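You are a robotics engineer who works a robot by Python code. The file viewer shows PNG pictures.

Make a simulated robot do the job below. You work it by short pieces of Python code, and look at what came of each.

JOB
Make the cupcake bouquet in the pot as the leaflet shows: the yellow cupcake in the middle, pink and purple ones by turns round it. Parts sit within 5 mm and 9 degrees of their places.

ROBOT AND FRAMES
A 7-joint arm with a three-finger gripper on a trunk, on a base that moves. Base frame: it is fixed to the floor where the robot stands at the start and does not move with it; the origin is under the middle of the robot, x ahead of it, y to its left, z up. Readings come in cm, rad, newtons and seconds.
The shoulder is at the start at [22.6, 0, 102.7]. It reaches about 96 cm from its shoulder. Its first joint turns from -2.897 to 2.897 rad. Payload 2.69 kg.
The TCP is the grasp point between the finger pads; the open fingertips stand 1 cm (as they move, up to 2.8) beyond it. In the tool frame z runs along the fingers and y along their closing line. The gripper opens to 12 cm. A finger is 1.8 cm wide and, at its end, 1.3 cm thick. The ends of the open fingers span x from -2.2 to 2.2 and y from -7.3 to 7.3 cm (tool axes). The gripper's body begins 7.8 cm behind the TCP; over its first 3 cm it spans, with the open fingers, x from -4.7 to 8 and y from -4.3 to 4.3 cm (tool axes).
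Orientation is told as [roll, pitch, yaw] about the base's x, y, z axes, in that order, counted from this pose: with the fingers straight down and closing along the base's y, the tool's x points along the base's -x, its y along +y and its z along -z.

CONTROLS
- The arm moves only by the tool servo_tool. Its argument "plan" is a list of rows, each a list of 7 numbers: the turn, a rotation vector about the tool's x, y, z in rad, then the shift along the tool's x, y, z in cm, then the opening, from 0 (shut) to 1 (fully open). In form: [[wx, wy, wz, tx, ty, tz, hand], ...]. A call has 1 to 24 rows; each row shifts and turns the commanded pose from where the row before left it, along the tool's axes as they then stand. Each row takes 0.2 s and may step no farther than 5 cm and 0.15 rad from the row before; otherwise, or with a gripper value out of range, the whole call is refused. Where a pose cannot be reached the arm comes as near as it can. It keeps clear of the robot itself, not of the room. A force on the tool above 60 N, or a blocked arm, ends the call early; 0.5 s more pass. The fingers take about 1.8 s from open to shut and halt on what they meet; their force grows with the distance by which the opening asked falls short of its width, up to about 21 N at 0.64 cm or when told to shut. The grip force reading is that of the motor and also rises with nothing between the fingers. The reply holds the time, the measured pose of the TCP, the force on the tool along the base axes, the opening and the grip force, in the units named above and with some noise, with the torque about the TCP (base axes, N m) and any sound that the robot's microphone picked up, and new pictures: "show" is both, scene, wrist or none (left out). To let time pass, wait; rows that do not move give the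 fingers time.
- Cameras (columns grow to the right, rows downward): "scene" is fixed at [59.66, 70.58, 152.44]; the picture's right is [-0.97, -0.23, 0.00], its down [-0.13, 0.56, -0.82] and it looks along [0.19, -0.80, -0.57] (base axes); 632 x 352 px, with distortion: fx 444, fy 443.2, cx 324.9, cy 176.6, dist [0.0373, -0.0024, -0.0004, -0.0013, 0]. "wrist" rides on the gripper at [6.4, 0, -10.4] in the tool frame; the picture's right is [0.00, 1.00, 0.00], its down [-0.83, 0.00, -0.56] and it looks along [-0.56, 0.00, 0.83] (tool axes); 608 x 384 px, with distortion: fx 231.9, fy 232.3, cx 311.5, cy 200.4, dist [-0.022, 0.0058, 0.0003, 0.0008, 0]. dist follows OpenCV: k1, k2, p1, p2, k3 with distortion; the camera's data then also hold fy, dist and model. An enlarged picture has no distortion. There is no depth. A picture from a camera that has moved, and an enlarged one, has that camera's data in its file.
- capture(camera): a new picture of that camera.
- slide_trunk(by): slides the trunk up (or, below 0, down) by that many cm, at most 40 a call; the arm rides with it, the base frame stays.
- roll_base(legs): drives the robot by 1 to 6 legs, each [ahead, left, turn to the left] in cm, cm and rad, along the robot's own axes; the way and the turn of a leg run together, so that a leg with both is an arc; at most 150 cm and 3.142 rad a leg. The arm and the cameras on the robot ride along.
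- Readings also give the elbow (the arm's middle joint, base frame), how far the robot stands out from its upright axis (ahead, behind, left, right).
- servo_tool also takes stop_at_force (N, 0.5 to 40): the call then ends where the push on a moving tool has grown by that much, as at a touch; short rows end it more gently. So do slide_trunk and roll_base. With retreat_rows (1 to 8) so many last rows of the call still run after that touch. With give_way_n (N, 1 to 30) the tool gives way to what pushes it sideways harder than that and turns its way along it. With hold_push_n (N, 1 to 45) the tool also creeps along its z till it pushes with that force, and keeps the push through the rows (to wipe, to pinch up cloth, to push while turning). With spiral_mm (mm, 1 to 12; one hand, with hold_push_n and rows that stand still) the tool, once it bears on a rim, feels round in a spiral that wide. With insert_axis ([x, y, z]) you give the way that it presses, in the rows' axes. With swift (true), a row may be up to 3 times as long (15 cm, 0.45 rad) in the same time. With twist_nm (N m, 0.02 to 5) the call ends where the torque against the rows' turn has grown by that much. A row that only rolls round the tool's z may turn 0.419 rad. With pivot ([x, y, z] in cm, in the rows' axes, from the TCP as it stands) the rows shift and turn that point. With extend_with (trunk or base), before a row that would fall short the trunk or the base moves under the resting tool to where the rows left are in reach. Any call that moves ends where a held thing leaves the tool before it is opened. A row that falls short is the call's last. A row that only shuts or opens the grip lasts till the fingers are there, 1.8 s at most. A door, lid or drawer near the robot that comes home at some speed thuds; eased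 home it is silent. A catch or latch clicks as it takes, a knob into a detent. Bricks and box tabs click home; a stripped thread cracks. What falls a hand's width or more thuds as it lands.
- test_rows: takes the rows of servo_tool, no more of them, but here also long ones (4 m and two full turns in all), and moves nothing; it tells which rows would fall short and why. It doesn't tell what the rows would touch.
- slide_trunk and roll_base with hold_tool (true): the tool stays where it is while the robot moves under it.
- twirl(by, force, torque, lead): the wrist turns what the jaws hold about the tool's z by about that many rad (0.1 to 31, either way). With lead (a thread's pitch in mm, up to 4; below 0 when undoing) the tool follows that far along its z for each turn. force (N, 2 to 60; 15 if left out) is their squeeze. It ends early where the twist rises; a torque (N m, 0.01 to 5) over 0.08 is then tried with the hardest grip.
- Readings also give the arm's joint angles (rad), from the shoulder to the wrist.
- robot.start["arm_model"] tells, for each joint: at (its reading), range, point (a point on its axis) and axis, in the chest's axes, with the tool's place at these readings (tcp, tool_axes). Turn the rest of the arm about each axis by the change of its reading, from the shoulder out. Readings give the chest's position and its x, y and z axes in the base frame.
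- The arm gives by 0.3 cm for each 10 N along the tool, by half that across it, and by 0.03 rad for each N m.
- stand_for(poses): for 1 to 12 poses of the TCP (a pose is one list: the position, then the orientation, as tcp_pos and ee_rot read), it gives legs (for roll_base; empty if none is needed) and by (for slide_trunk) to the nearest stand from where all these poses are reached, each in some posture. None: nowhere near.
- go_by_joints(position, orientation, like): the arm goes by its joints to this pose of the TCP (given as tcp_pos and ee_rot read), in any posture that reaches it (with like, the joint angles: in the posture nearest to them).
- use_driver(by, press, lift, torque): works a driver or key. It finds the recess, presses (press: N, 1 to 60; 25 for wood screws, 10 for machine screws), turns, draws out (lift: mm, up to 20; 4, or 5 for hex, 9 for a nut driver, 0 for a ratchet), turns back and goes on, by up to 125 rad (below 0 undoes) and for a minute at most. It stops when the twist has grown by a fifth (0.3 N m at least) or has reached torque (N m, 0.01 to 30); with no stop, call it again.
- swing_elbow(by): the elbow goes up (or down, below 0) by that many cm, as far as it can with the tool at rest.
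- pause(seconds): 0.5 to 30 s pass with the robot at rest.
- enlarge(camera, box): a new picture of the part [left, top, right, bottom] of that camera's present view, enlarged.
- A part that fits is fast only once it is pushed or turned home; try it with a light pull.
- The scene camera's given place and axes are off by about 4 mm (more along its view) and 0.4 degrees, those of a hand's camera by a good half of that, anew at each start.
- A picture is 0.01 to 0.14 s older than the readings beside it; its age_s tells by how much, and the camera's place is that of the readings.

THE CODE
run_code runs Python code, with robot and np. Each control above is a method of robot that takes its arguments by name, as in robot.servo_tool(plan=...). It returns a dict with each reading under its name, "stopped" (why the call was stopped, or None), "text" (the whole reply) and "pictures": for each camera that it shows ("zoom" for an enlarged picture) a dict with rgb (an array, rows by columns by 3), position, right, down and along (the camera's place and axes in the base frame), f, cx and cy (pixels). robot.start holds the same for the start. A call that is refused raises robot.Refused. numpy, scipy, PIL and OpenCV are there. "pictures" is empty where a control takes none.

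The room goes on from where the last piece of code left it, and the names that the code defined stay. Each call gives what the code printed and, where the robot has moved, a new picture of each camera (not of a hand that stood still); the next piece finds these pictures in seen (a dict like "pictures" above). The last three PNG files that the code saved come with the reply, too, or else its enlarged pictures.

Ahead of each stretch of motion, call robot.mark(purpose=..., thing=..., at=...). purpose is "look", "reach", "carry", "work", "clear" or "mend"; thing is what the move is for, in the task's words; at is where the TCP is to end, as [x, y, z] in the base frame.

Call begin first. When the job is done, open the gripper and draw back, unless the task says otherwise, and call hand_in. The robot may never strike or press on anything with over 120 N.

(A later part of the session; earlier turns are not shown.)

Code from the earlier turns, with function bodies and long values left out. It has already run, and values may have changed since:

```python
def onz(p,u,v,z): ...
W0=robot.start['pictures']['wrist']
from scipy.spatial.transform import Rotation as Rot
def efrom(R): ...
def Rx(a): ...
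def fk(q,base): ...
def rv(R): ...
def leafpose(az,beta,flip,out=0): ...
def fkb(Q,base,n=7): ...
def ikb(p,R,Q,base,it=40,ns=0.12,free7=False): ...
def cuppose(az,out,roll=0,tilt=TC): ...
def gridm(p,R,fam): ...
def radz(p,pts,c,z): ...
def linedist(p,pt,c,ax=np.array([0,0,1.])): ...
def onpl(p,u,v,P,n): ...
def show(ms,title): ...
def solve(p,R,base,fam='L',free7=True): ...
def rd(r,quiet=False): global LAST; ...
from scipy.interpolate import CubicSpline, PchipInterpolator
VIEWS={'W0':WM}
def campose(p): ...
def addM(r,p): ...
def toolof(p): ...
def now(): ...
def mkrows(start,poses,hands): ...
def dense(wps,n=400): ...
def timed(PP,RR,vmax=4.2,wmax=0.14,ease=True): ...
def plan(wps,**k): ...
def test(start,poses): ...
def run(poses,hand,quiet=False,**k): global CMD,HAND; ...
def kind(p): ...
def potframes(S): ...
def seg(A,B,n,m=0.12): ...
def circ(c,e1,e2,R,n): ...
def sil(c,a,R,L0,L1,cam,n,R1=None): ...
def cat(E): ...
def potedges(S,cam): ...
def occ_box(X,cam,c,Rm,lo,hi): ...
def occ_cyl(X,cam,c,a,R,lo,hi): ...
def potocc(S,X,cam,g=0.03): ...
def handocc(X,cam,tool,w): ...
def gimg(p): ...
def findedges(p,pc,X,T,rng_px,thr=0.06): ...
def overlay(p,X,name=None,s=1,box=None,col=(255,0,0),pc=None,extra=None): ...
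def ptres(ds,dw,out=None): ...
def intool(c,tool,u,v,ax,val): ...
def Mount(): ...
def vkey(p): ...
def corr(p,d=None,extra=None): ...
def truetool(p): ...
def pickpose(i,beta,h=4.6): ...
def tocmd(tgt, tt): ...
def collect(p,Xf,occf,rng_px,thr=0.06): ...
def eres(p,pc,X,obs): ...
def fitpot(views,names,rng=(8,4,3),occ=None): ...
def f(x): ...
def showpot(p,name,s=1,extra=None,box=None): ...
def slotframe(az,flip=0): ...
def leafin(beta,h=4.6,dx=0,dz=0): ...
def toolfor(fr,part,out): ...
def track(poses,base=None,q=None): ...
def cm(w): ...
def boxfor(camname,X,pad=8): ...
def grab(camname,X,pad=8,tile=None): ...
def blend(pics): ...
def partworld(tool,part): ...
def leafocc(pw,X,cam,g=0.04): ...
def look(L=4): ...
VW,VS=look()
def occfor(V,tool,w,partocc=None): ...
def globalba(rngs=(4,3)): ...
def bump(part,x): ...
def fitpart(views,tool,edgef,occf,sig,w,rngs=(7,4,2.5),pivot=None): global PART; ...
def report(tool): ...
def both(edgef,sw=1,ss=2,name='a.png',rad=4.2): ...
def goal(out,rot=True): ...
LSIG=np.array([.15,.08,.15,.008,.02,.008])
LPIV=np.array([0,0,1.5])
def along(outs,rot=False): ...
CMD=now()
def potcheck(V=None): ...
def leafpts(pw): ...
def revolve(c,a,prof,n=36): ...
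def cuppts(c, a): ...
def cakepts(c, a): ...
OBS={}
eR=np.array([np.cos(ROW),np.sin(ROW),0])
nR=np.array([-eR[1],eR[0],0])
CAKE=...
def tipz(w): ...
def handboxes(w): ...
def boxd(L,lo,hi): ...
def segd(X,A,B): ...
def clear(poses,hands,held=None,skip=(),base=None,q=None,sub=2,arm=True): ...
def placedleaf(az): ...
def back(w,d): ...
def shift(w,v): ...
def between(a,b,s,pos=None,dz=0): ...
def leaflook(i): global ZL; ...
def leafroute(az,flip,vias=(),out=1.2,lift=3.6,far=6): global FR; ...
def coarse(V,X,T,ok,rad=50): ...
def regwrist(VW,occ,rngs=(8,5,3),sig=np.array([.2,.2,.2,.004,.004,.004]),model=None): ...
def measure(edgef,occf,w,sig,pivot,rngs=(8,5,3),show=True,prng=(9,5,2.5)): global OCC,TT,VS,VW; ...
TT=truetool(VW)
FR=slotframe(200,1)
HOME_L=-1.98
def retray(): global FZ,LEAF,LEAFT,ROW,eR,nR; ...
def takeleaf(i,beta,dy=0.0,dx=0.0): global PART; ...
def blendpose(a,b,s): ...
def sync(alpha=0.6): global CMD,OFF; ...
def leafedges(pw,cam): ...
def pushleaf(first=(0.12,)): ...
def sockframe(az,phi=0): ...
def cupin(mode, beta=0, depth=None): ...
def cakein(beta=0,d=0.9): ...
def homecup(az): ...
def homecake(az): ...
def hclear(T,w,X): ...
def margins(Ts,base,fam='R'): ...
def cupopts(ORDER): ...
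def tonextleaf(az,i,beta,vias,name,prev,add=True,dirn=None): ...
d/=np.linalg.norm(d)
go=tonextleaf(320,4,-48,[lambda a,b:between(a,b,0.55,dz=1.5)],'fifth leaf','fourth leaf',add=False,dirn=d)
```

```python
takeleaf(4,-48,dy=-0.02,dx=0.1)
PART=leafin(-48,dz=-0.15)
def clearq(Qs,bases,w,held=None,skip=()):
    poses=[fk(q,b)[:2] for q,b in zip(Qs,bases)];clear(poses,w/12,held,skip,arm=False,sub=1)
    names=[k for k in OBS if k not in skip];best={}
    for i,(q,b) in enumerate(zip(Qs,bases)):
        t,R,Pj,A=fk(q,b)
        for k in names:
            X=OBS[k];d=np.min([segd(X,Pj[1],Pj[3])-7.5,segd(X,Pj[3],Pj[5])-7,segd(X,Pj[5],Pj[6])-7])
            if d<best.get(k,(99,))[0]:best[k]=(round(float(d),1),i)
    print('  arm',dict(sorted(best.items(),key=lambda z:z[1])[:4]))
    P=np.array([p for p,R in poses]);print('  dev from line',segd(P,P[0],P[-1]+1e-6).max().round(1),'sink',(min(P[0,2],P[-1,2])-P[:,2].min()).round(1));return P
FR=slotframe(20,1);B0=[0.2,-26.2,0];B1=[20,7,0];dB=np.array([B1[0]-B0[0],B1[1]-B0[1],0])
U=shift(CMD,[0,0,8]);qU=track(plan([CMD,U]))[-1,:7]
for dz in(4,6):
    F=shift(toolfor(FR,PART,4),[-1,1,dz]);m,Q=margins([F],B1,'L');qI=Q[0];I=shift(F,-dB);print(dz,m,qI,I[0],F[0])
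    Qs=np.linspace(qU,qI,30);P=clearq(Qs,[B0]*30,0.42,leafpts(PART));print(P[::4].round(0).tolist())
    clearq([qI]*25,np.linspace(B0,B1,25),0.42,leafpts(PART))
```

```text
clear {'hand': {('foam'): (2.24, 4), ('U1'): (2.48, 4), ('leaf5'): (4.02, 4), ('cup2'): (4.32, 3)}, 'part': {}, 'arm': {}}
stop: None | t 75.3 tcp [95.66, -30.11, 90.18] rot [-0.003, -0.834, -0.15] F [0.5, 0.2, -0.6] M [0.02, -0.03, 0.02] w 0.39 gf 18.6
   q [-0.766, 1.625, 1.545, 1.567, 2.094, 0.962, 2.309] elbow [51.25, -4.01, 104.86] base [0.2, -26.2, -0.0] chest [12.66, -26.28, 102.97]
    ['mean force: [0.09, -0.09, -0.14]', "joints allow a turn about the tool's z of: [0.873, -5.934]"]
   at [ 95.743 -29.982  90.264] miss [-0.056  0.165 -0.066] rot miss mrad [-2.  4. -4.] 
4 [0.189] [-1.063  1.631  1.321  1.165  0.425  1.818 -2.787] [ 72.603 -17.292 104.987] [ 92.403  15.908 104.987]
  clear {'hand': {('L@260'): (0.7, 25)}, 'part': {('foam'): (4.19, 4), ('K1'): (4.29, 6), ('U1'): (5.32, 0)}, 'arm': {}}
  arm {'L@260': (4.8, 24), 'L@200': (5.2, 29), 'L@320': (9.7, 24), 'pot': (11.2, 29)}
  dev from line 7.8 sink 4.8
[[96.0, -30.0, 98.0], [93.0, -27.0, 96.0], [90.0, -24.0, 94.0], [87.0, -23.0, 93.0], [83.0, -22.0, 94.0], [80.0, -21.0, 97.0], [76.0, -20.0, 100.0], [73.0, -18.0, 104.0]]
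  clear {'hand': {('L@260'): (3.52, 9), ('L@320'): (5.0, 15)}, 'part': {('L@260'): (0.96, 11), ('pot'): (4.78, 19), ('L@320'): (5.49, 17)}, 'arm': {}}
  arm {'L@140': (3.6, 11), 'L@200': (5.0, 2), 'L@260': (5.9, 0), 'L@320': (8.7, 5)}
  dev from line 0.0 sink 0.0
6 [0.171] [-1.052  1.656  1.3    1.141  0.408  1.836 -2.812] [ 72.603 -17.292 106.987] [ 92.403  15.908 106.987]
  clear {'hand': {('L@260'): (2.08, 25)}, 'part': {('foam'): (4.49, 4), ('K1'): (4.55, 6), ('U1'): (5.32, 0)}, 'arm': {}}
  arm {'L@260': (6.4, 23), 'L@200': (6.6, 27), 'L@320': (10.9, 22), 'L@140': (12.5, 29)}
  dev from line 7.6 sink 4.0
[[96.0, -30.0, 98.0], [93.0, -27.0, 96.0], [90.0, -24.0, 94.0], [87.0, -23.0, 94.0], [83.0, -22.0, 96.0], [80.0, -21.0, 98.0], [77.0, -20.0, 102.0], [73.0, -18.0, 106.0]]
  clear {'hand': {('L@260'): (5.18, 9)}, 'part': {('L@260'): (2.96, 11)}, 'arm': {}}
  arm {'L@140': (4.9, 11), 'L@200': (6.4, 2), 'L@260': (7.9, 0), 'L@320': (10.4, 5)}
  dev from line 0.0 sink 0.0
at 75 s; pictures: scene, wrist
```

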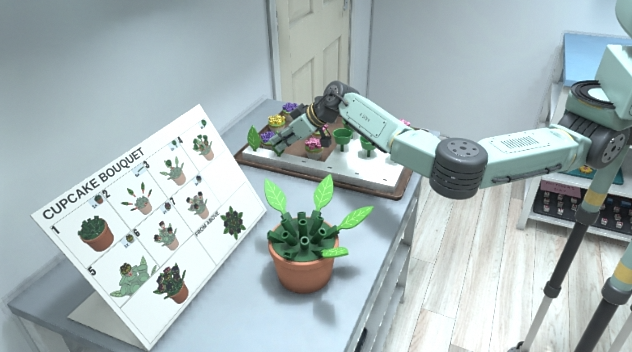

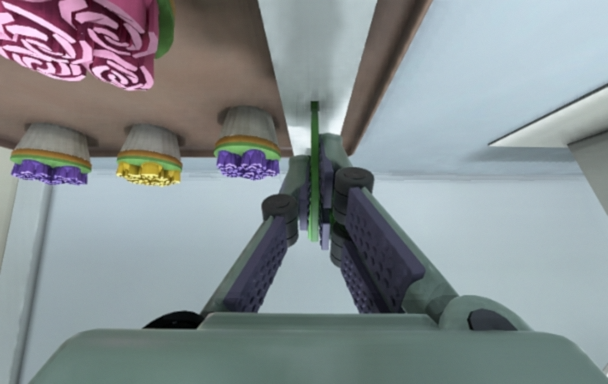

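```python
U=shift(CMD,[-4,0.5,14]);PU=[shift(CMD,[0,0,z]) for z in(0.5,1.5,2.7)];PU+=plan([PU[-1],shift(CMD,[-0.3,0,6]),U]);qU=track(PU)[-1,:7];print(test(CMD,PU))
F=shift(toolfor(FR,PART,4),[-1,1,8.5]);m,Q=margins([F],B1,'L');qI=Q[0];I=shift(F,-dB);print(m,qI,I[0],F[0])
robot.mark(purpose='carry',thing='fifth leaf to the far left slot in the pot',at=list(map(float,toolfor(FR,PART,1)[0])))
r=run(PU,0)
qU=np.array(r['joint angles'])
Qs=np.linspace(qU,qI,30);P=clearq(Qs,[B0]*30,0.42,leafpts(PART));print(P[::4].round(0).tolist())
clearq([qI]*25,np.linspace(B0,B1,25),0.42,leafpts(PART));None
```

```text
every row is in reach
[0.147] [-1.036  1.69   1.277  1.105  0.386  1.86  -2.841] [ 72.603 -17.292 109.487] [ 92.403  15.908 109.487]
stop: None | t 77.2 tcp [91.68, -29.46, 104.44] rot [-0.001, -0.834, -0.152] F [-0.6, 1.0, 0.1] M [0.03, 0.01, 0.03] w 0.39 gf 19.0
   q [-0.834, 1.801, 1.344, 1.627, 1.869, 1.138, 2.382] elbow [48.62, -2.66, 111.82] base [0.2, -26.2, -0.0] chest [12.49, -26.16, 103.1]
    ["joints allow a turn about the tool's z of: [0.698, -5.934]"]
   at [ 91.679 -29.336 104.41 ] miss [-0.061  0.25   0.145] rot miss mrad [ 0.  2. -2.] 
  clear {'hand': {('L@260'): (4.63, 23)}, 'part': {}, 'arm': {}}
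  arm {'L@200': (8.4, 29), 'L@260': (9.6, 24), 'L@320': (13.9, 25), 'L@140': (14.1, 29)}
  dev from line 7.1 sink 4.8
[[92.0, -29.0, 104.0], [90.0, -26.0, 102.0], [87.0, -24.0, 100.0], [84.0, -23.0, 99.0], [81.0, -22.0, 100.0], [78.0, -21.0, 102.0], [76.0, -20.0, 105.0], [73.0, -18.0, 109.0]]
  clear {'hand': {}, 'part': {('L@260'): (5.46, 11)}, 'arm': {}}
  arm {'L@140': (6.3, 12), 'L@200': (8.0, 2), 'L@260': (10.4, 0), 'L@320': (12.5, 5)}
  dev from line 0.0 sink 0.0
at 77 s; pictures: scene, wrist
```

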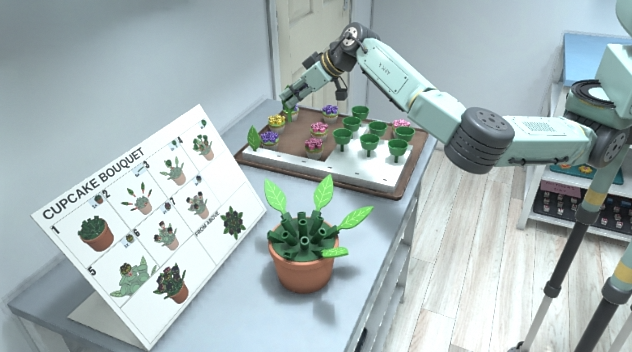

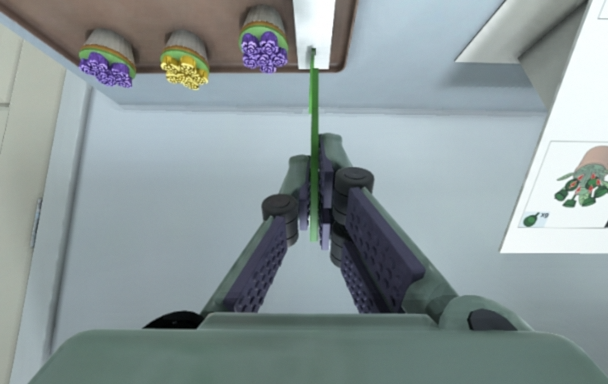

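```python
F=shift(toolfor(FR,PART,4),[-1.5,1,10.3]);m,Q=margins([F],B1,'L');qI=Q[0];I=shift(F,-dB);print(m,qI)
P=clearq(np.linspace(qU,qI,30),[B0]*30,0.42,leafpts(PART))
r=rd(robot.go_by_joints(position=list(map(float,I[0])),orientation=list(map(float,efrom(I[1]))),like=list(map(float,qI))))
qn=np.array(r['joint angles'])
clearq([qn]*25,np.linspace(B0,B1,25),0.42,leafpts(PART));None
```

```text
[0.137] [-1.038  1.709  1.253  1.101  0.371  1.87  -2.869]
  clear {'hand': {('L@260'): (5.9, 23)}, 'part': {}, 'arm': {}}
  arm {'L@200': (9.7, 29), 'L@260': (11.0, 22), 'L@140': (15.2, 29), 'L@320': (15.3, 23)}
  dev from line 6.9 sink 4.1
Traceback (most recent call last):
  File "code61", line 4, in <module>
    r=rd(robot.go_by_joints(position=list(map(float,I[0])),orientation=list(map(float,efrom(I[1]))),like=list(map(float,qI))))
         ~~~~~~~~~~~~~~~~~~^^^^^^^^^^^^^^^^^^^^^^^^^^^^^^^^^^^^^^^^^^^^^^^^^^^^^^^^^^^^^^^^^^^^^^^^^^^^^^^^^^^^^^^^^^^^^^^^^^
Refused: it found no way there; nothing moved
at 77 s; pictures: scene, wrist
```

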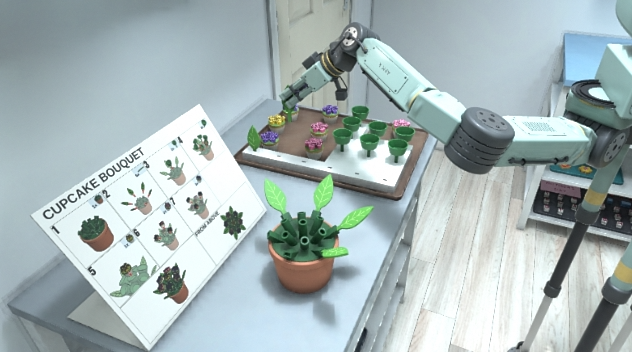

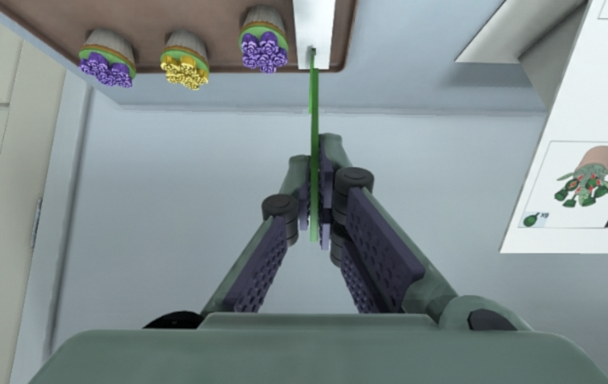

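```python
sync()
Qs=np.linspace(qU,qI,21);Tj=[fk(q,B0)[:2] for q in Qs]
def straightened(Tj,A,B,arc=0):
    n=len(Tj);o=[]
    for i,(p,R) in enumerate(Tj):
        s=i/(n-1);Rc=Rot.from_rotvec((1-s)*rv(A[1]@Tj[0][1].T)+s*rv(B[1]@Tj[-1][1].T)).as_matrix()
        o.append((A[0]+(B[0]-A[0])*s+[0,0,arc*4*s*(1-s)],Rc@R))
    return o
Ts=straightened(Tj,CMD,I)
print(test(CMD,Ts[1:]))
ext=[(toolfor(FR,PART,o)[0]-dB,I[1]) for o in(4,1,-2)]
print(test(CMD,Ts[1:]+ext))
print(test(CMD,Ts[1:-4]+[shift(t,[0,0,-2*k]) for k,t in enumerate(Ts[-4:])]+ext))
```

```text
every row is in reach
every row is in reach
every row is in reach
at 77 s; pictures: scene, wrist
```

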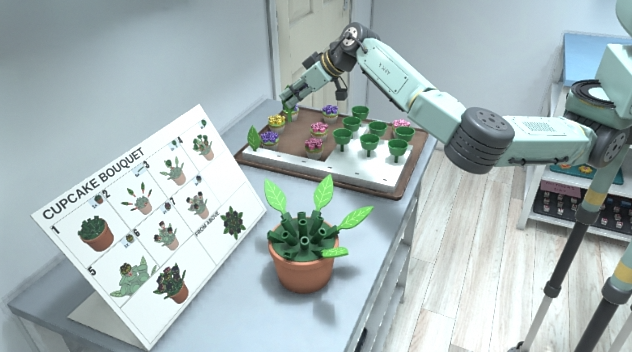

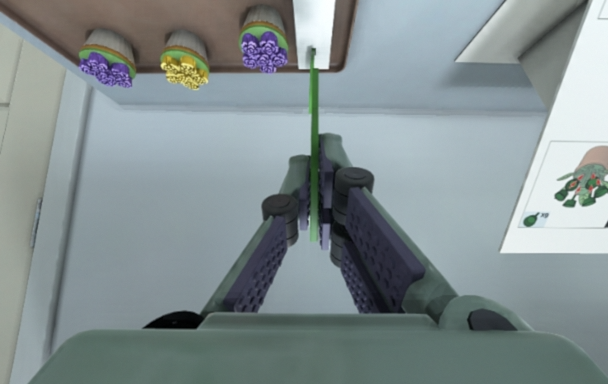

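```python
F=shift(toolfor(FR,PART,4),[-1.5,1,8.5]);I=shift(F,-dB)
Ts=straightened(Tj,CMD,I);P=plan(Ts,wmax=0.148);print(len(P),test(CMD,P));clear(P,0.035,held=leafpts(PART))
r=run(P,0)
qn=np.array(r['joint angles'])
clearq([qn]*25,np.linspace(B0,B1,25),0.42,leafpts(PART));None
```

```text
44 every row is in reach
  ik err 0.0 margin 0.19 q end [-1.08  1.81  1.46  1.13  0.22  1.81 -2.73] elbow zmin 109.0
  clear {'hand': {}, 'part': {}, 'arm': {}}
stop: None | t 86.7 tcp [72.03, -17.46, 109.5] rot [-1.085, -0.473, -0.498] F [0.1, -0.3, -1.5] M [0.0, -0.01, 0.01] w 0.39 gf 19.1
   q [-1.079, 1.819, 1.48, 1.131, 0.209, 1.81, -2.714] elbow [41.85, 2.99, 112.12] base [0.19, -26.2, -0.0] chest [12.52, -26.23, 103.0]
    ["joints allow a turn about the tool's z of: [6.109, -0.524]"]
   at [ 72.104 -17.322 109.617] miss [ 0.001 -0.029  0.129] rot miss mrad [ 4. -2.  5.] 
  clear {'hand': {}, 'part': {('L@260'): (5.44, 11)}, 'arm': {}}
  arm {'L@140': (9.1, 11), 'L@200': (10.2, 2), 'L@260': (10.4, 0), 'L@320': (12.8, 5)}
  dev from line 0.0 sink 0.0
at 87 s; pictures: scene, wrist
```

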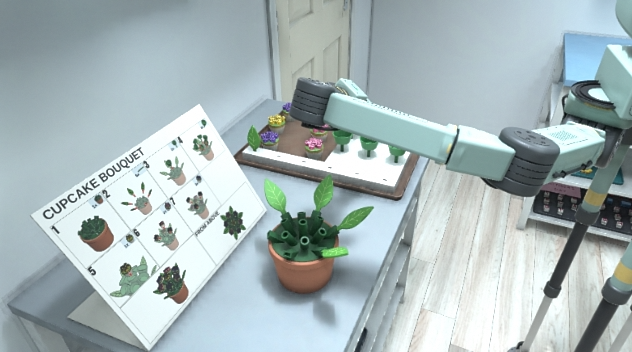

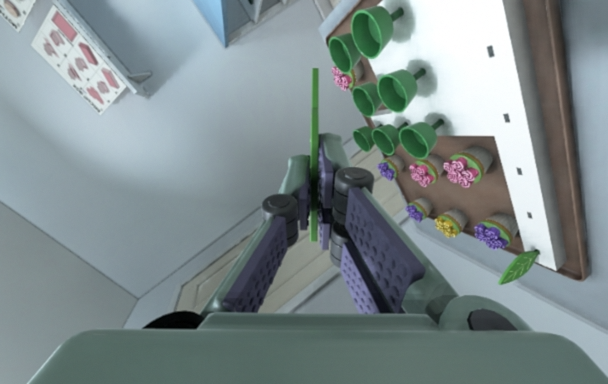

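```python
VIEWS['W3']=grab('wrist',np.vstack([OBS[k] for k in OBS if k[:3]=='cup' or k in CAKE]+[OBS['foam']]))
wall=[onz(W0,*p,0) for p in[(505,185),(560,110),(603,50)]];print(wall)
assert min(w[1] for w in wall)>75
r=rd(robot.roll_base(legs=[[19.8,33.2,0]]))
CMD=now();sync(1.0);B1=[*r['robot x, y, heading']]
P=plan([CMD,toolfor(FR,PART,4.2),toolfor(FR,PART,1.3)]);print(len(P),test(CMD,P+[toolfor(FR,PART,-2.2)]));clear(P,0.035,held=leafpts(PART))
```

```text
[array([106.865, 122.904,   0.   ]), array([ 67.042, 129.894,   0.   ]), array([ 43.885, 133.274,   0.   ])]
stop: None | t 90.1 tcp [91.93, 15.27, 109.48] rot [-1.085, -0.474, -0.506] F [-0.2, -0.4, 0.7] M [0.01, -0.02, 0.04] w 0.39 gf 19.5
   q [-1.079, 1.819, 1.48, 1.129, 0.211, 1.81, -2.712] elbow [62.3, 35.71, 111.92] base [19.77, 6.71, -0.01] chest [32.38, 6.83, 102.89]
4 every row is in reach
  ik err 0.0 margin 0.2 q end [-1.13  1.71  1.58  1.28  0.29  1.68 -2.6 ] elbow zmin 108.0
  clear {'hand': {('pot'): (5.71, 3)}, 'part': {('pot'): (1.35, 3)}, 'arm': {}}
at 90 s; pictures: scene, wrist, 496_zoom.png, 497_zoom.png, 498_zoom.png
```

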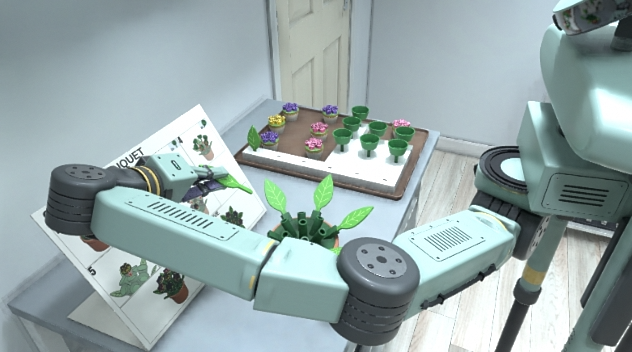

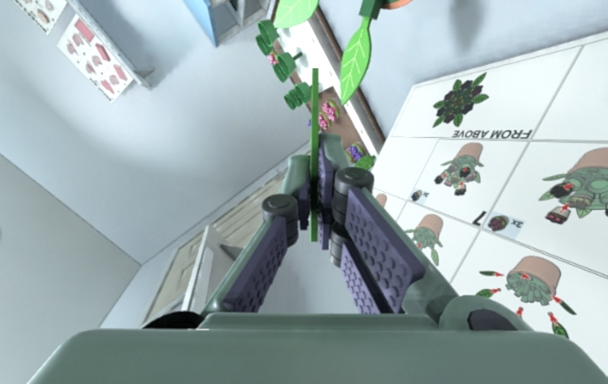

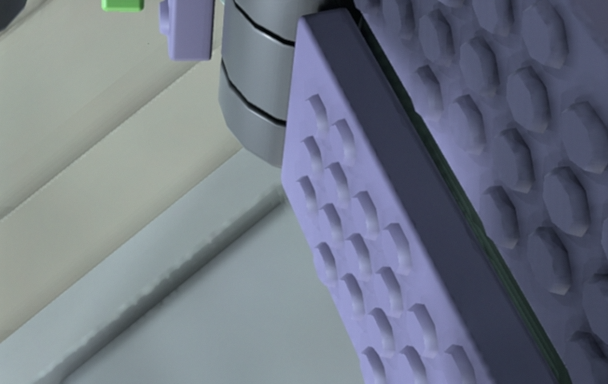

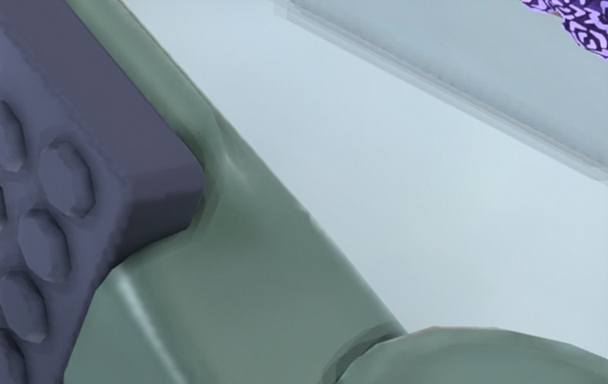

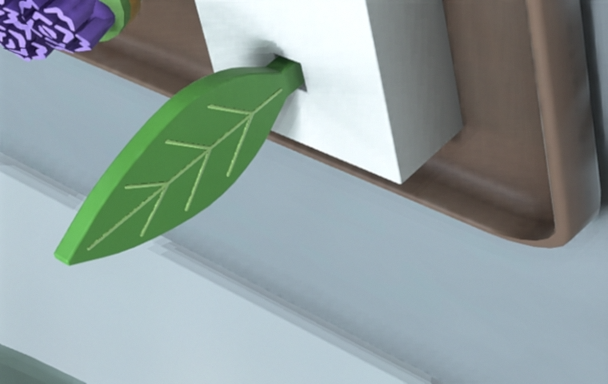

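```python
P=plan([CMD,toolfor(FR,PART,4.2),toolfor(FR,PART,1.3)],vmax=3)
r=run(P,0)
measure(leafedges,leafocc,0.42,LSIG*1.3,LPIV,prng=(12,6,2.5))
```

```text
stop: None | t 91.5 tcp [91.35, 14.11, 99.41] rot [-1.09, -0.475, -0.495] F [0.8, 0.2, 0.4] M [0.01, -0.01, 0.02] w 0.39 gf 18.7
   q [-1.136, 1.689, 1.56, 1.297, 0.311, 1.67, -2.616] elbow [60.86, 37.79, 107.49] base [19.79, 6.73, -0.01] chest [32.38, 6.84, 102.9]
    ["joints allow a turn about the tool's z of: [5.934, -0.873]"]
   at [91.446 14.217 99.542] miss [0.043 0.045 0.213] rot miss mrad [ 1. -2.  3.] 
wrist reg shift [-13  10] q 0.192 n 190 med 0.46 e [ 0.142 -0.073 -0.139] [-1.5  1.2  0.6]
part fit n [45, 41] med 0.43 dx [-0.019 -0.055  0.271] mrad [10. -5. 18.]
tip in socket frame [0.11  0.048 1.277] tilt mrad [ 10.  -9. -16.]
true [91.46  14.377 99.397] cmd-true [-0.057 -0.205 -0.068]
at 92 s; pictures: scene, wrist, a.png
```

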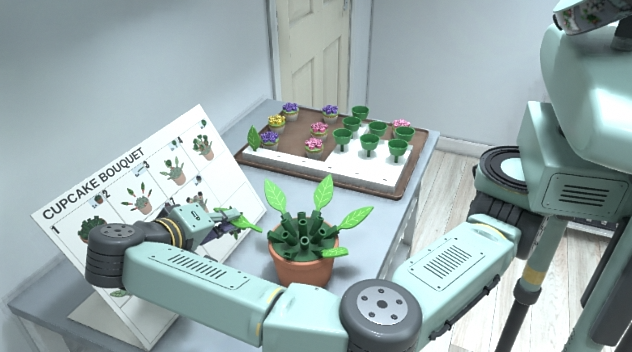

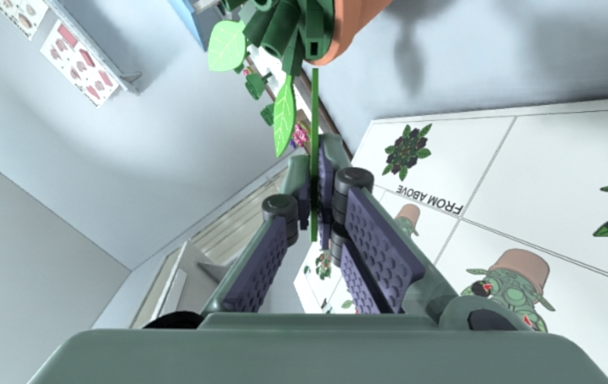

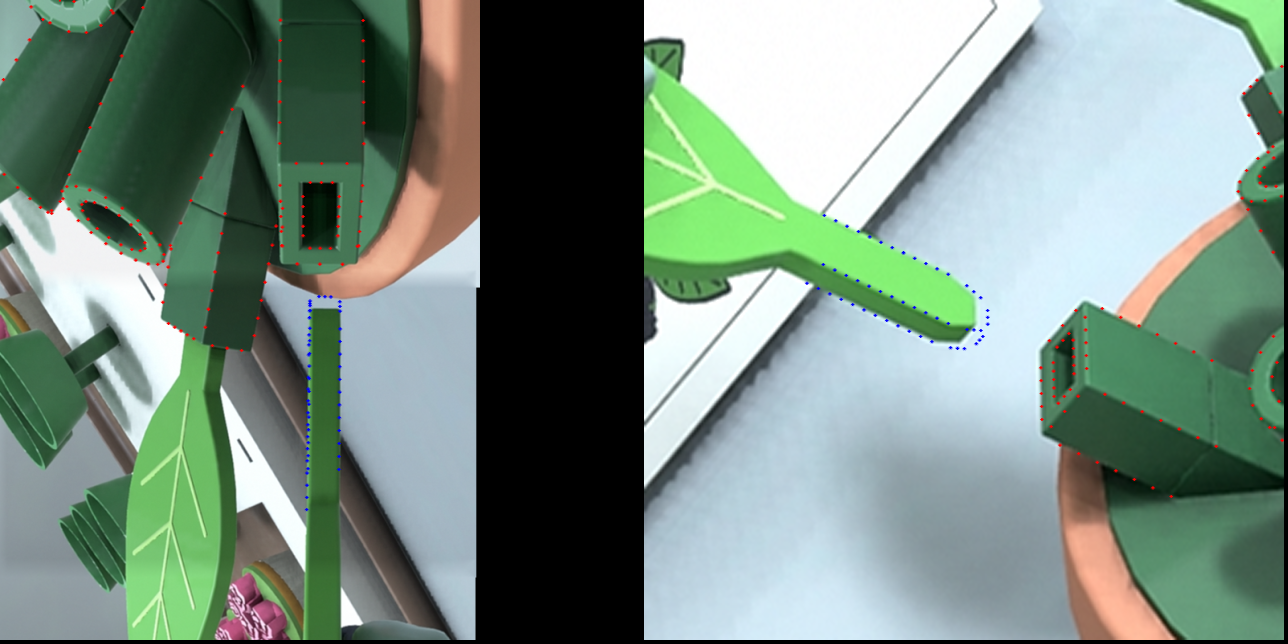

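```python
PART=leafin(-48,dz=-0.15);PART=(PART[0]+[-0.15,0.0,0.1],PART[1])
fitpart([VW,VS],TT,leafedges,leafocc,LSIG,0.42,rngs=(5,4,2.5),pivot=LPIV);report(TT);both(leafedges,name='b.png')
robot.mark(purpose='work',thing='push the fifth leaf into its slot',at=list(map(float,toolfor(FR,PART,HOME_L)[0])))
r=run(along([0.9,0.5,0.28],True),0)
measure(leafedges,leafocc,0.42,LSIG*0.5,LPIV,prng=(4,2.5))
```

```text
part fit n [50, 51] med 0.47 dx [-0.039  0.005  0.116] mrad [3. 5. 2.]
tip in socket frame [0.113 0.05  1.441] tilt mrad [ 2.  1. -0.]
stop: None | t 92.4 tcp [90.42, 13.96, 98.78] rot [-1.09, -0.475, -0.497] F [-0.8, 0.6, 0.1] M [0.0, 0.01, 0.0] w 0.39 gf 18.7
   q [-1.162, 1.682, 1.564, 1.346, 0.316, 1.649, -2.615] elbow [60.28, 37.86, 106.95] base [19.79, 6.73, -0.01] chest [32.38, 6.84, 102.89]
    ["joints allow a turn about the tool's z of: [6.109, -0.873]"]
   at [90.449 14.06  98.798] miss [-0.033  0.1    0.156] rot miss mrad [ 2. -4.  1.] 
wrist reg shift [-11  -6] q 0.226 n 219 med 0.45 e [ 0.105  0.038 -0.021] [-1.5  1.2 -0.3]
part fit n [50, 51] med 0.48 dx [-0.004  0.012 -0.013] mrad [ 3.  4. -2.]
tip in socket frame [ 0.011 -0.032  0.307] tilt mrad [-3.  5. -2.]
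true [90.557 14.113 98.74 ] cmd-true [-0.074 -0.153 -0.099]
at 92 s; pictures: scene, wrist, b.png, a.png
```

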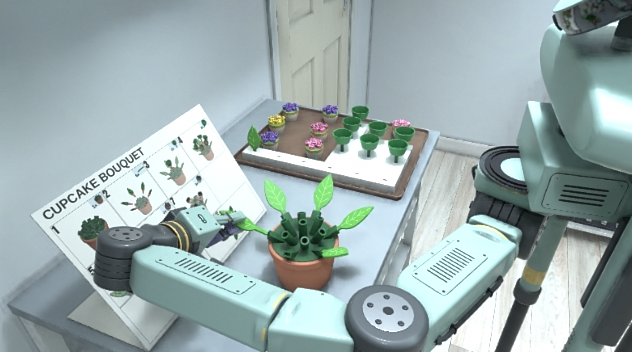

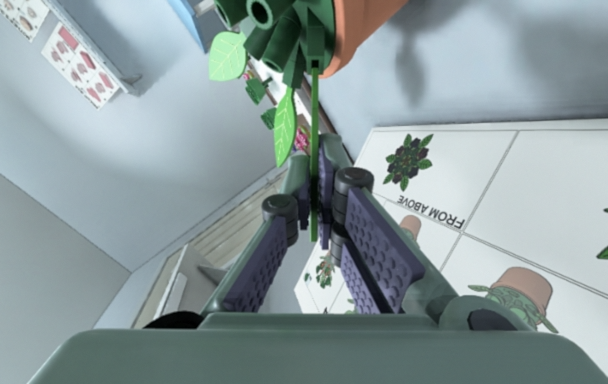

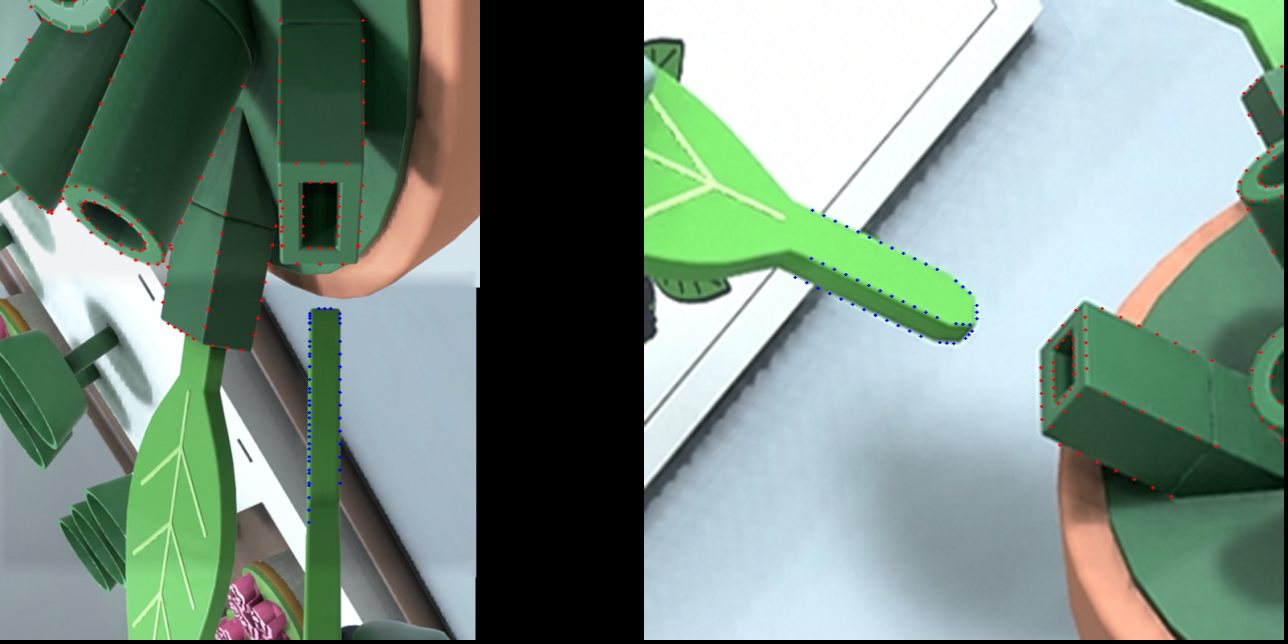

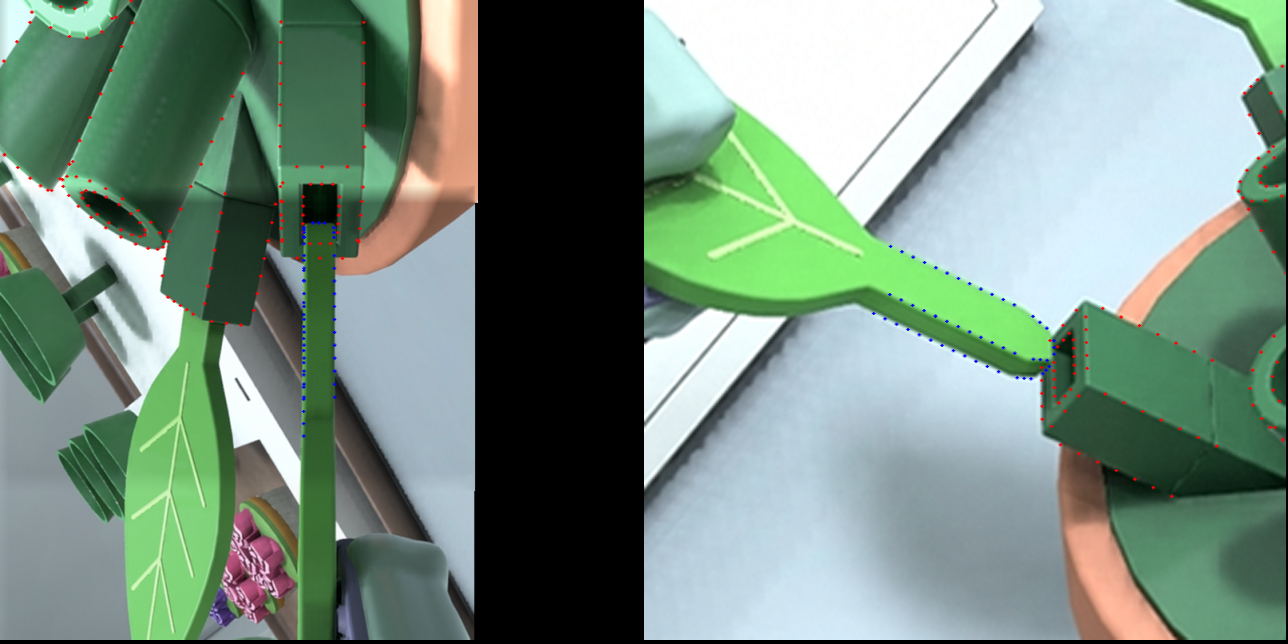

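```python
pushleaf((0.16,))
def jpath(A,B,base,fam,qa=None,n=20,q7=None):
    qa=np.array(LAST['joint angles'] if qa is None else qa);m,Q=margins([B],base,fam);qb=Q[0]
    if q7 is not None: qb[6]+=2*np.pi*np.round((q7-qb[6])/(2*np.pi))
    return straightened([fk(q,base)[:2] for q in np.linspace(qa,qb,n+1)],A,B),qb
def withpos(Ts,pts):
    pts=np.array(pts,float);u=np.r_[0,np.cumsum(np.linalg.norm(np.diff(pts,axis=0),axis=1))];f=PchipInterpolator(u/u[-1],pts)
    return [(f(i/(len(Ts)-1)),R) for i,(p,R) in enumerate(Ts)]
placedleaf(20);sync()
pk=pickpose(5,-18);pre=back(pk,7);d=FR[1][:,2]*1.3-CMD[1][:,2];d/=np.linalg.norm(d);o1=shift(CMD,d*7.5)
Ts,qb=jpath(o1,pre,B1,'L');print(qb)
Ts=withpos(Ts,[o1[0],[94,10,109],[94,-5,111],[97,-20,107],[100.5,-29.5,102],pre[0]])
P0=plan([CMD,o1],vmax=3);P=plan(Ts,wmax=0.148);print(len(P),test(CMD,P0+P));clear(P0+P+[pk],0.22,skip=['leaf5'])
print(track(P0+P+[pk])[::4].round(2))
```

```text
stop: stopped in row 13: the force on the tool changed by as much as was asked; the commanded pose now lies on the row's line, as far along as the tool got | t 95.6 tcp [88.91, 13.42, 97.23] rot [-1.093, -0.474, -0.498] F [0.7, -0.5, 0.4] M [-0.03, 0.0, 0.01] w 0.39 gf 19.2
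   q [-1.211, 1.665, 1.576, 1.435, 0.326, 1.604, -2.611] elbow [58.48, 38.96, 106.08] base [19.79, 6.73, -0.01] chest [32.37, 6.84, 102.89]
    ["joints allow a turn about the tool's z of: [6.109, -0.873]", "stopped in row 13: the force on the tool changed by as much as was asked; the commanded pose now lies on the row's line, as far along as the tool got"]
   at [88.889 13.376 97.234] miss [0.353 0.121 0.244] rot miss mrad [ 0. -3.  1.] STOPPED stopped in row 13: the force on the tool changed by as much as was asked; the commanded pose now lies on the row's line, as far along as the tool got
F in socket frame [ 0.711 -0.018  0.628]
wrist reg shift [-1  0] q 0.176 n 241 med 0.44 e [ 0.023  0.006 -0.188] [-2.8  1.6 -2.1]
part fit n [8, 9] med 0.53 dx [-0.01  -0.004  0.012] mrad [ 0. -1. -0.]
tip in socket frame [-0.018  0.052 -1.987] tilt mrad [-6.  2. -3.]
true [88.9   13.571 97.242] cmd-true [-0.01  -0.195 -0.007]
pot shift [-0.    -0.011] deg -0.13 n 549
[0.062 1.82  1.48  1.034 1.66  1.595 2.186]
41 every row is in reach
  ik err 0.0 margin 0.11 q end [0.08 1.74 1.55 1.   1.69 1.49 2.2 ] elbow zmin 107.0
  clear {'hand': {('U1'): (0.43, 45), ('L@20'): (1.04, 0), ('foam'): (2.81, 45), ('pot'): (3.67, 0)}, 'part': {}, 'arm': {('L@200'): (-0.13, 45), ('L@260'): (2.82, 45), ('L@140'): (5.64, 21)}}
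[[ -1.19   1.68   1.58   1.37   0.32   1.64  -2.6    0.     0.36  59.12  38.31 106.62]
 [ -1.06   1.73   1.57   1.07   0.29   1.83  -2.54   0.     0.18  62.99  35.62 108.6 ]
 [ -0.97   1.8    1.44   1.05   0.41   1.88  -2.16   0.     0.13  65.29  33.14 111.23]
 [ -0.87   1.83   1.33   1.07   0.55   1.9   -1.72   0.     0.11  67.51  30.38 112.96]
 [ -0.76   1.86   1.26   1.12   0.69   1.9   -1.28   0.     0.11  69.66  27.28 114.15]
 [ -0.63   1.89   1.23   1.14   0.82   1.89  -0.82   0.     0.11  71.77  23.38 115.28]
 [ -0.49   1.92   1.23   1.14   0.95   1.89  -0.34   0.     0.12  73.53  19.05 116.09]
 [ -0.34   1.93   1.26   1.11   1.1    1.86   0.18   0.     0.14  74.98  14.17 116.3 ]
 [ -0.19   1.93   1.32   1.06   1.25   1.83   0.72   0.     0.18  75.82   9.2  116.15]
 [ -0.03   1.92   1.39   0.98   1.39   1.77   1.28   0.     0.24  76.03   3.81 115.63]
 [  0.07   1.89   1.46   0.95   1.53   1.68   1.82   0.     0.28  76.06   0.36 114.29]
 [  0.06   1.83   1.5    1.03   1.64   1.58   2.18   0.     0.33  76.69   0.51 112.32]]
at 96 s; pictures: scene, wrist, a.png
```

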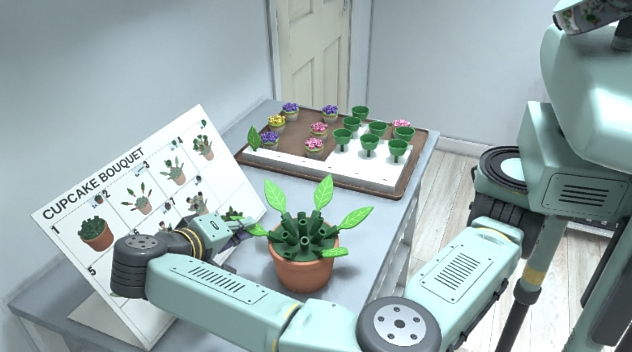

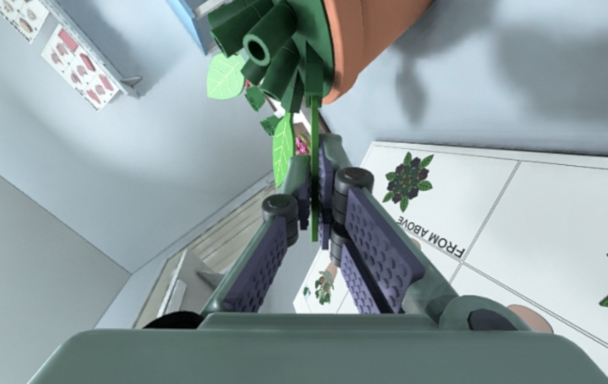

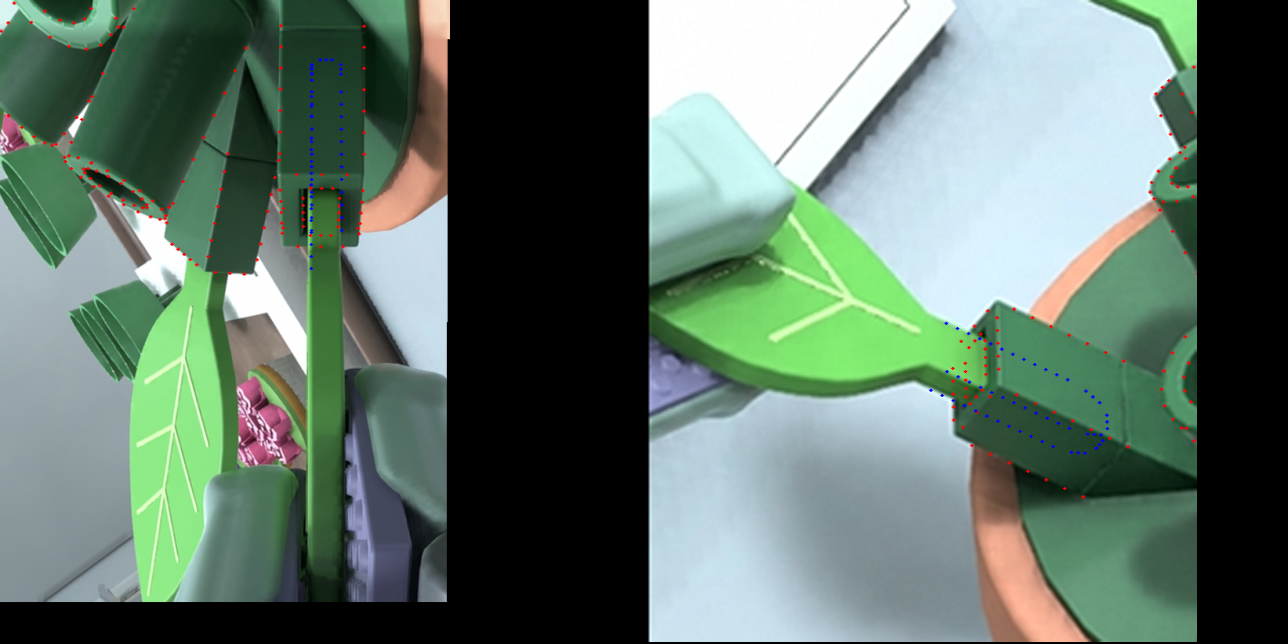

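```python
robot.mark(purpose='clear',thing='fifth leaf',at=list(map(float,o1[0])))
run([CMD]+P0,0.22,quiet=True)
robot.mark(purpose='reach',thing='sixth leaf',at=list(map(float,pk[0])))
run(P,np.linspace(0.22,0.17,len(P)));leaflook(5)
clearq([np.array(LAST['joint angles'])],[B1],2);print(track(plan([CMD,pk])).round(2))
```

```text
at [ 93.203  17.846 101.462] miss [ 0.03  -0.134 -0.087] rot miss mrad [-1. -1. -2.] 
stop: None | t 106.3 tcp [101.73, -31.29, 97.43] rot [-0.001, -0.312, -0.156] F [-0.7, -0.8, -0.4] M [-0.02, 0.0, -0.01] w 2.15 gf 0.2
   q [0.077, 1.824, 1.482, 1.028, 1.656, 1.597, 2.187] elbow [77.01, 0.49, 111.96] base [19.79, 6.73, -0.01] chest [32.44, 6.88, 102.67]
    ["joints allow a turn about the tool's z of: [0.698, -5.236]"]
   at [101.696 -31.293  97.618] miss [-0.253 -0.281  0.207] rot miss mrad [-2.  2. -7.] 
slot in tool [ 1.267  0.365 13.137]
  clear {'hand': {('leaf5'): (2.78, 0)}, 'part': {}, 'arm': {}}
  arm {'L@200': (2.4, 0), 'L@260': (6.1, 0), 'pot': (9.2, 0), 'L@140': (9.8, 0)}
  dev from line 0.0 sink 0.0
[[  0.07   1.77   1.51   1.02   1.69   1.55   2.19   0.     0.39  77.16   0.27 110.26]
 [  0.08   1.73   1.53   1.     1.71   1.5    2.2    0.     0.44  77.41  -0.12 108.52]]
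at 106 s; pictures: scene, wrist, a.png
```

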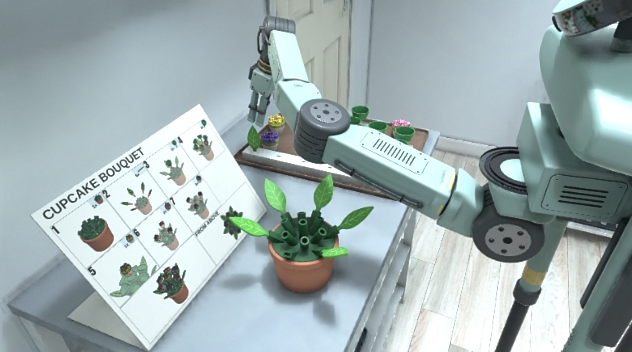

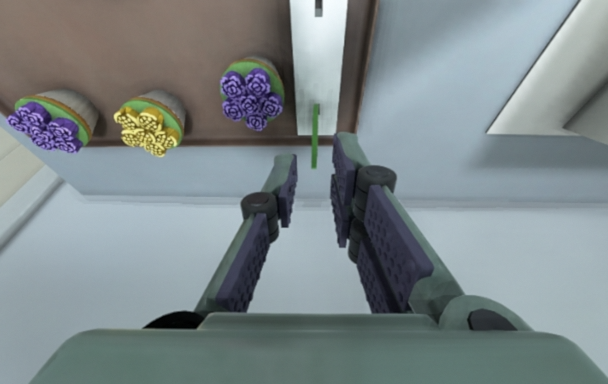

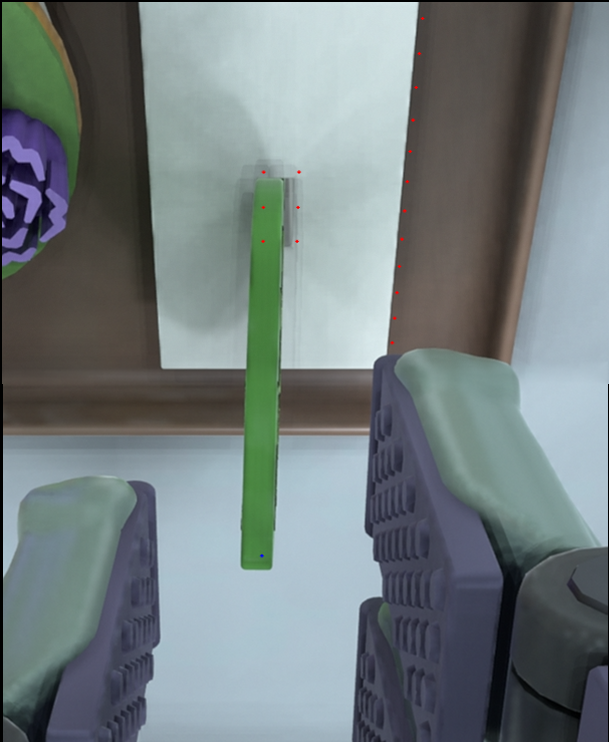

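```python
r=rd(robot.swing_elbow(by=4))
leaflook(5)
def takeleaf(i,beta,dy=0.0,dx=0.0,h=4.6):
    global PART,CMD
    CMD=truetool(ZL);pk=pickpose(i,beta,h);g=shift(pk,nR*(dy-0.03)+eR*dx)
    P=plan([CMD,g],vmax=2.2);n=len(P);hs=list(np.linspace(HAND,0.12,n));clear(P,hs,skip=['leaf%d'%i])
    r=run(P+[g,g,g],hs+[0,0,0])
    assert 0.3<r['grip_width']<0.55 and not r['stopped']
    PART=leafin(beta,h,dx=0.0,dz=-0.1);OBS.pop('leaf%d'%i);sync()
```

```text
stop: None | t 107.3 tcp [101.73, -31.25, 97.48] rot [-0.002, -0.312, -0.152] F [1.0, -0.5, 0.3] M [0.01, -0.03, -0.02] w 2.15 gf 0.1
   q [0.077, 1.944, 1.698, 1.03, 1.44, 1.475, 2.185] elbow [75.94, 0.06, 115.73] base [19.79, 6.73, -0.01] chest [32.45, 6.87, 102.71]
slot in tool [ 1.274  0.35  13.18 ]
at 107 s; pictures: scene, wrist, a.png
```

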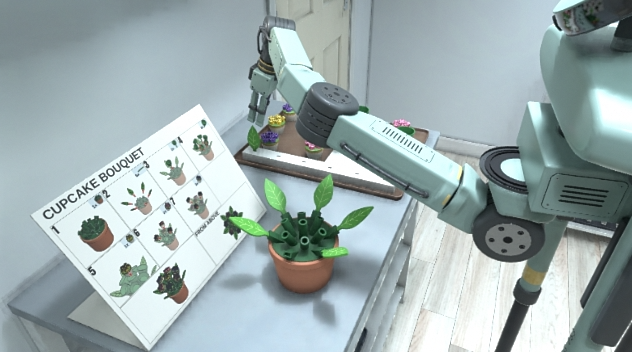

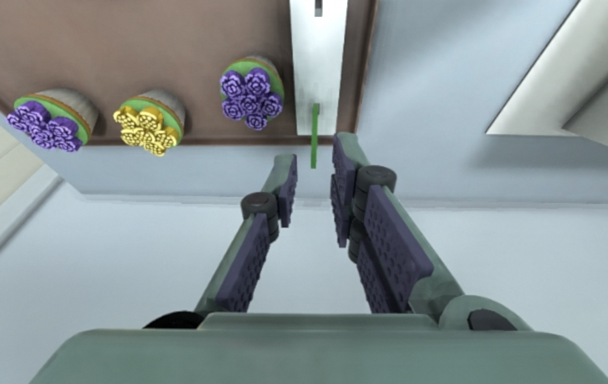

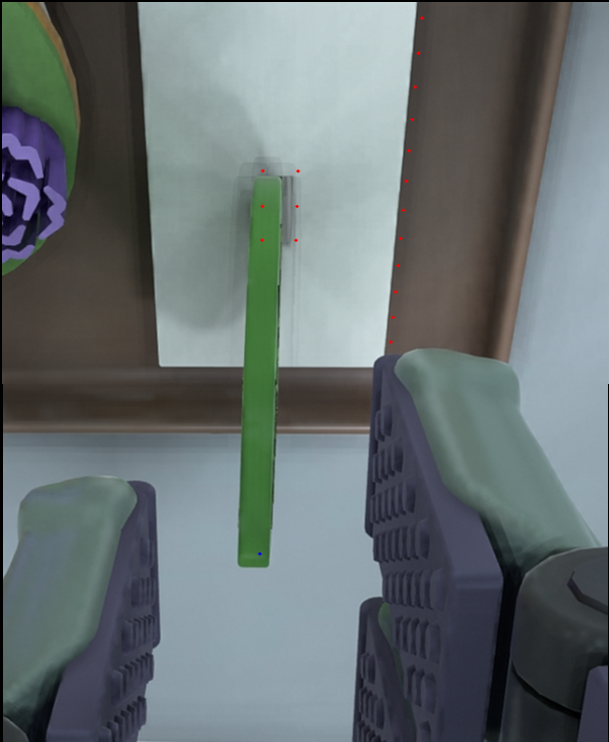

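```python
takeleaf(5,-18,dy=-0.07,dx=0.05,h=5.0)
P=leafroute(80,1,[lambda a,b:between(a,b,0.12,pos=[100,-26,103]),lambda a,b:between(a,b,0.4,pos=[90,-6,112]),lambda a,b:between(a,b,0.75,pos=[81,15,109])],out=1.2,far=5)
print(np.array([np.r_[p,p+R@PART[0]] for p,R in P]).round(1)[::2]);print(track(P)[::3].round(2))
```

```text
ik err 0.0 margin 0.24 q end [0.09 1.82 1.69 0.99 1.55 1.42 2.2 ] elbow zmin 111.0
  clear {'hand': {('U1'): (1.03, 4), ('foam'): (3.21, 4), ('table'): (5.88, 4)}, 'part': {}, 'arm': {('L@200'): (1.41, 4), ('L@260'): (4.78, 4)}}
stop: None | t 109.8 tcp [104.38, -31.3, 91.06] rot [0.002, -0.318, -0.153] F [-0.2, 0.2, 0.5] M [-0.03, 0.01, -0.02] w 0.4 gf 18.9
   q [0.099, 1.845, 1.751, 0.983, 1.499, 1.388, 2.208] elbow [76.75, -0.47, 111.84] base [19.79, 6.73, -0.01] chest [32.46, 6.87, 102.71]
    ['mean force: [0.1, 0.01, -0.39]', "joints allow a turn about the tool's z of: [0.698, -5.236]"]
   at [104.355 -31.315  90.936] miss [ 0.233  0.125 -0.217] rot miss mrad [ 3. -4. -3.] 
24 every row is in reach
  ik err 0.0 margin 0.18 q end [-1.5   1.2   0.92  1.81  0.96  1.75  2.66] elbow zmin 92.0
  clear {'hand': {('U1'): (4.84, 0)}, 'part': {('pot'): (1.34, 20), ('foam'): (1.78, 0), ('U1'): (2.42, 0), ('L@320'): (5.66, 12)}, 'arm': {('L@200'): (2.9, 0)}}
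[[104.3 -31.4  91.6 104.7 -31.4  82.9]
 [104.3 -31.4  93.7 104.7 -31.4  85. ]
 [103.8 -30.8  97.7 104.2 -30.9  89.1]
 [100.  -26.  103.  100.3 -27.   94.4]
 [ 96.6 -20.  107.2  96.7 -21.9  98.8]
 [ 93.4 -13.4 110.5  93.4 -15.9 102.2]
 [ 90.1  -6.2 112.   90.   -9.3 103.9]
 [ 86.3   0.9 111.6  86.1  -2.8 103.7]
 [ 82.6   8.1 110.5  82.3   3.6 103.1]
 [ 81.   15.7 108.8  80.5  10.2 102.1]
 [ 81.1  23.  105.3  80.4  16.5  99.6]
 [ 80.9  24.  100.5  80.1  17.2  95.1]]
[[  0.09   1.85   1.74   0.98   1.5    1.4    2.21   0.     0.32  76.58  -0.5  112.05]
 [  0.11   1.87   1.68   0.93   1.51   1.47   2.25   0.     0.29  76.16  -1.07 113.07]
 [ -0.16   1.96   1.48   1.24   1.43   1.51   2.15   0.     0.2   75.63   8.   116.81]
 [ -0.51   1.94   1.21   1.54   1.33   1.55   2.1    0.     0.22  72.93  19.4  117.11]
 [ -0.82   1.84   0.98   1.74   1.22   1.61   2.13   0.     0.33  68.05  29.21 114.23]
 [ -1.12   1.65   0.83   1.92   1.09   1.65   2.22   0.     0.36  60.57  37.27 108.15]
 [ -1.35   1.43   0.79   1.89   0.97   1.73   2.42   0.     0.28  52.86  41.01 100.13]
 [ -1.46   1.25   0.86   1.69   0.93   1.82   2.68   0.     0.18  49.01  40.85  93.61]]
at 110 s; pictures: scene, wrist
```

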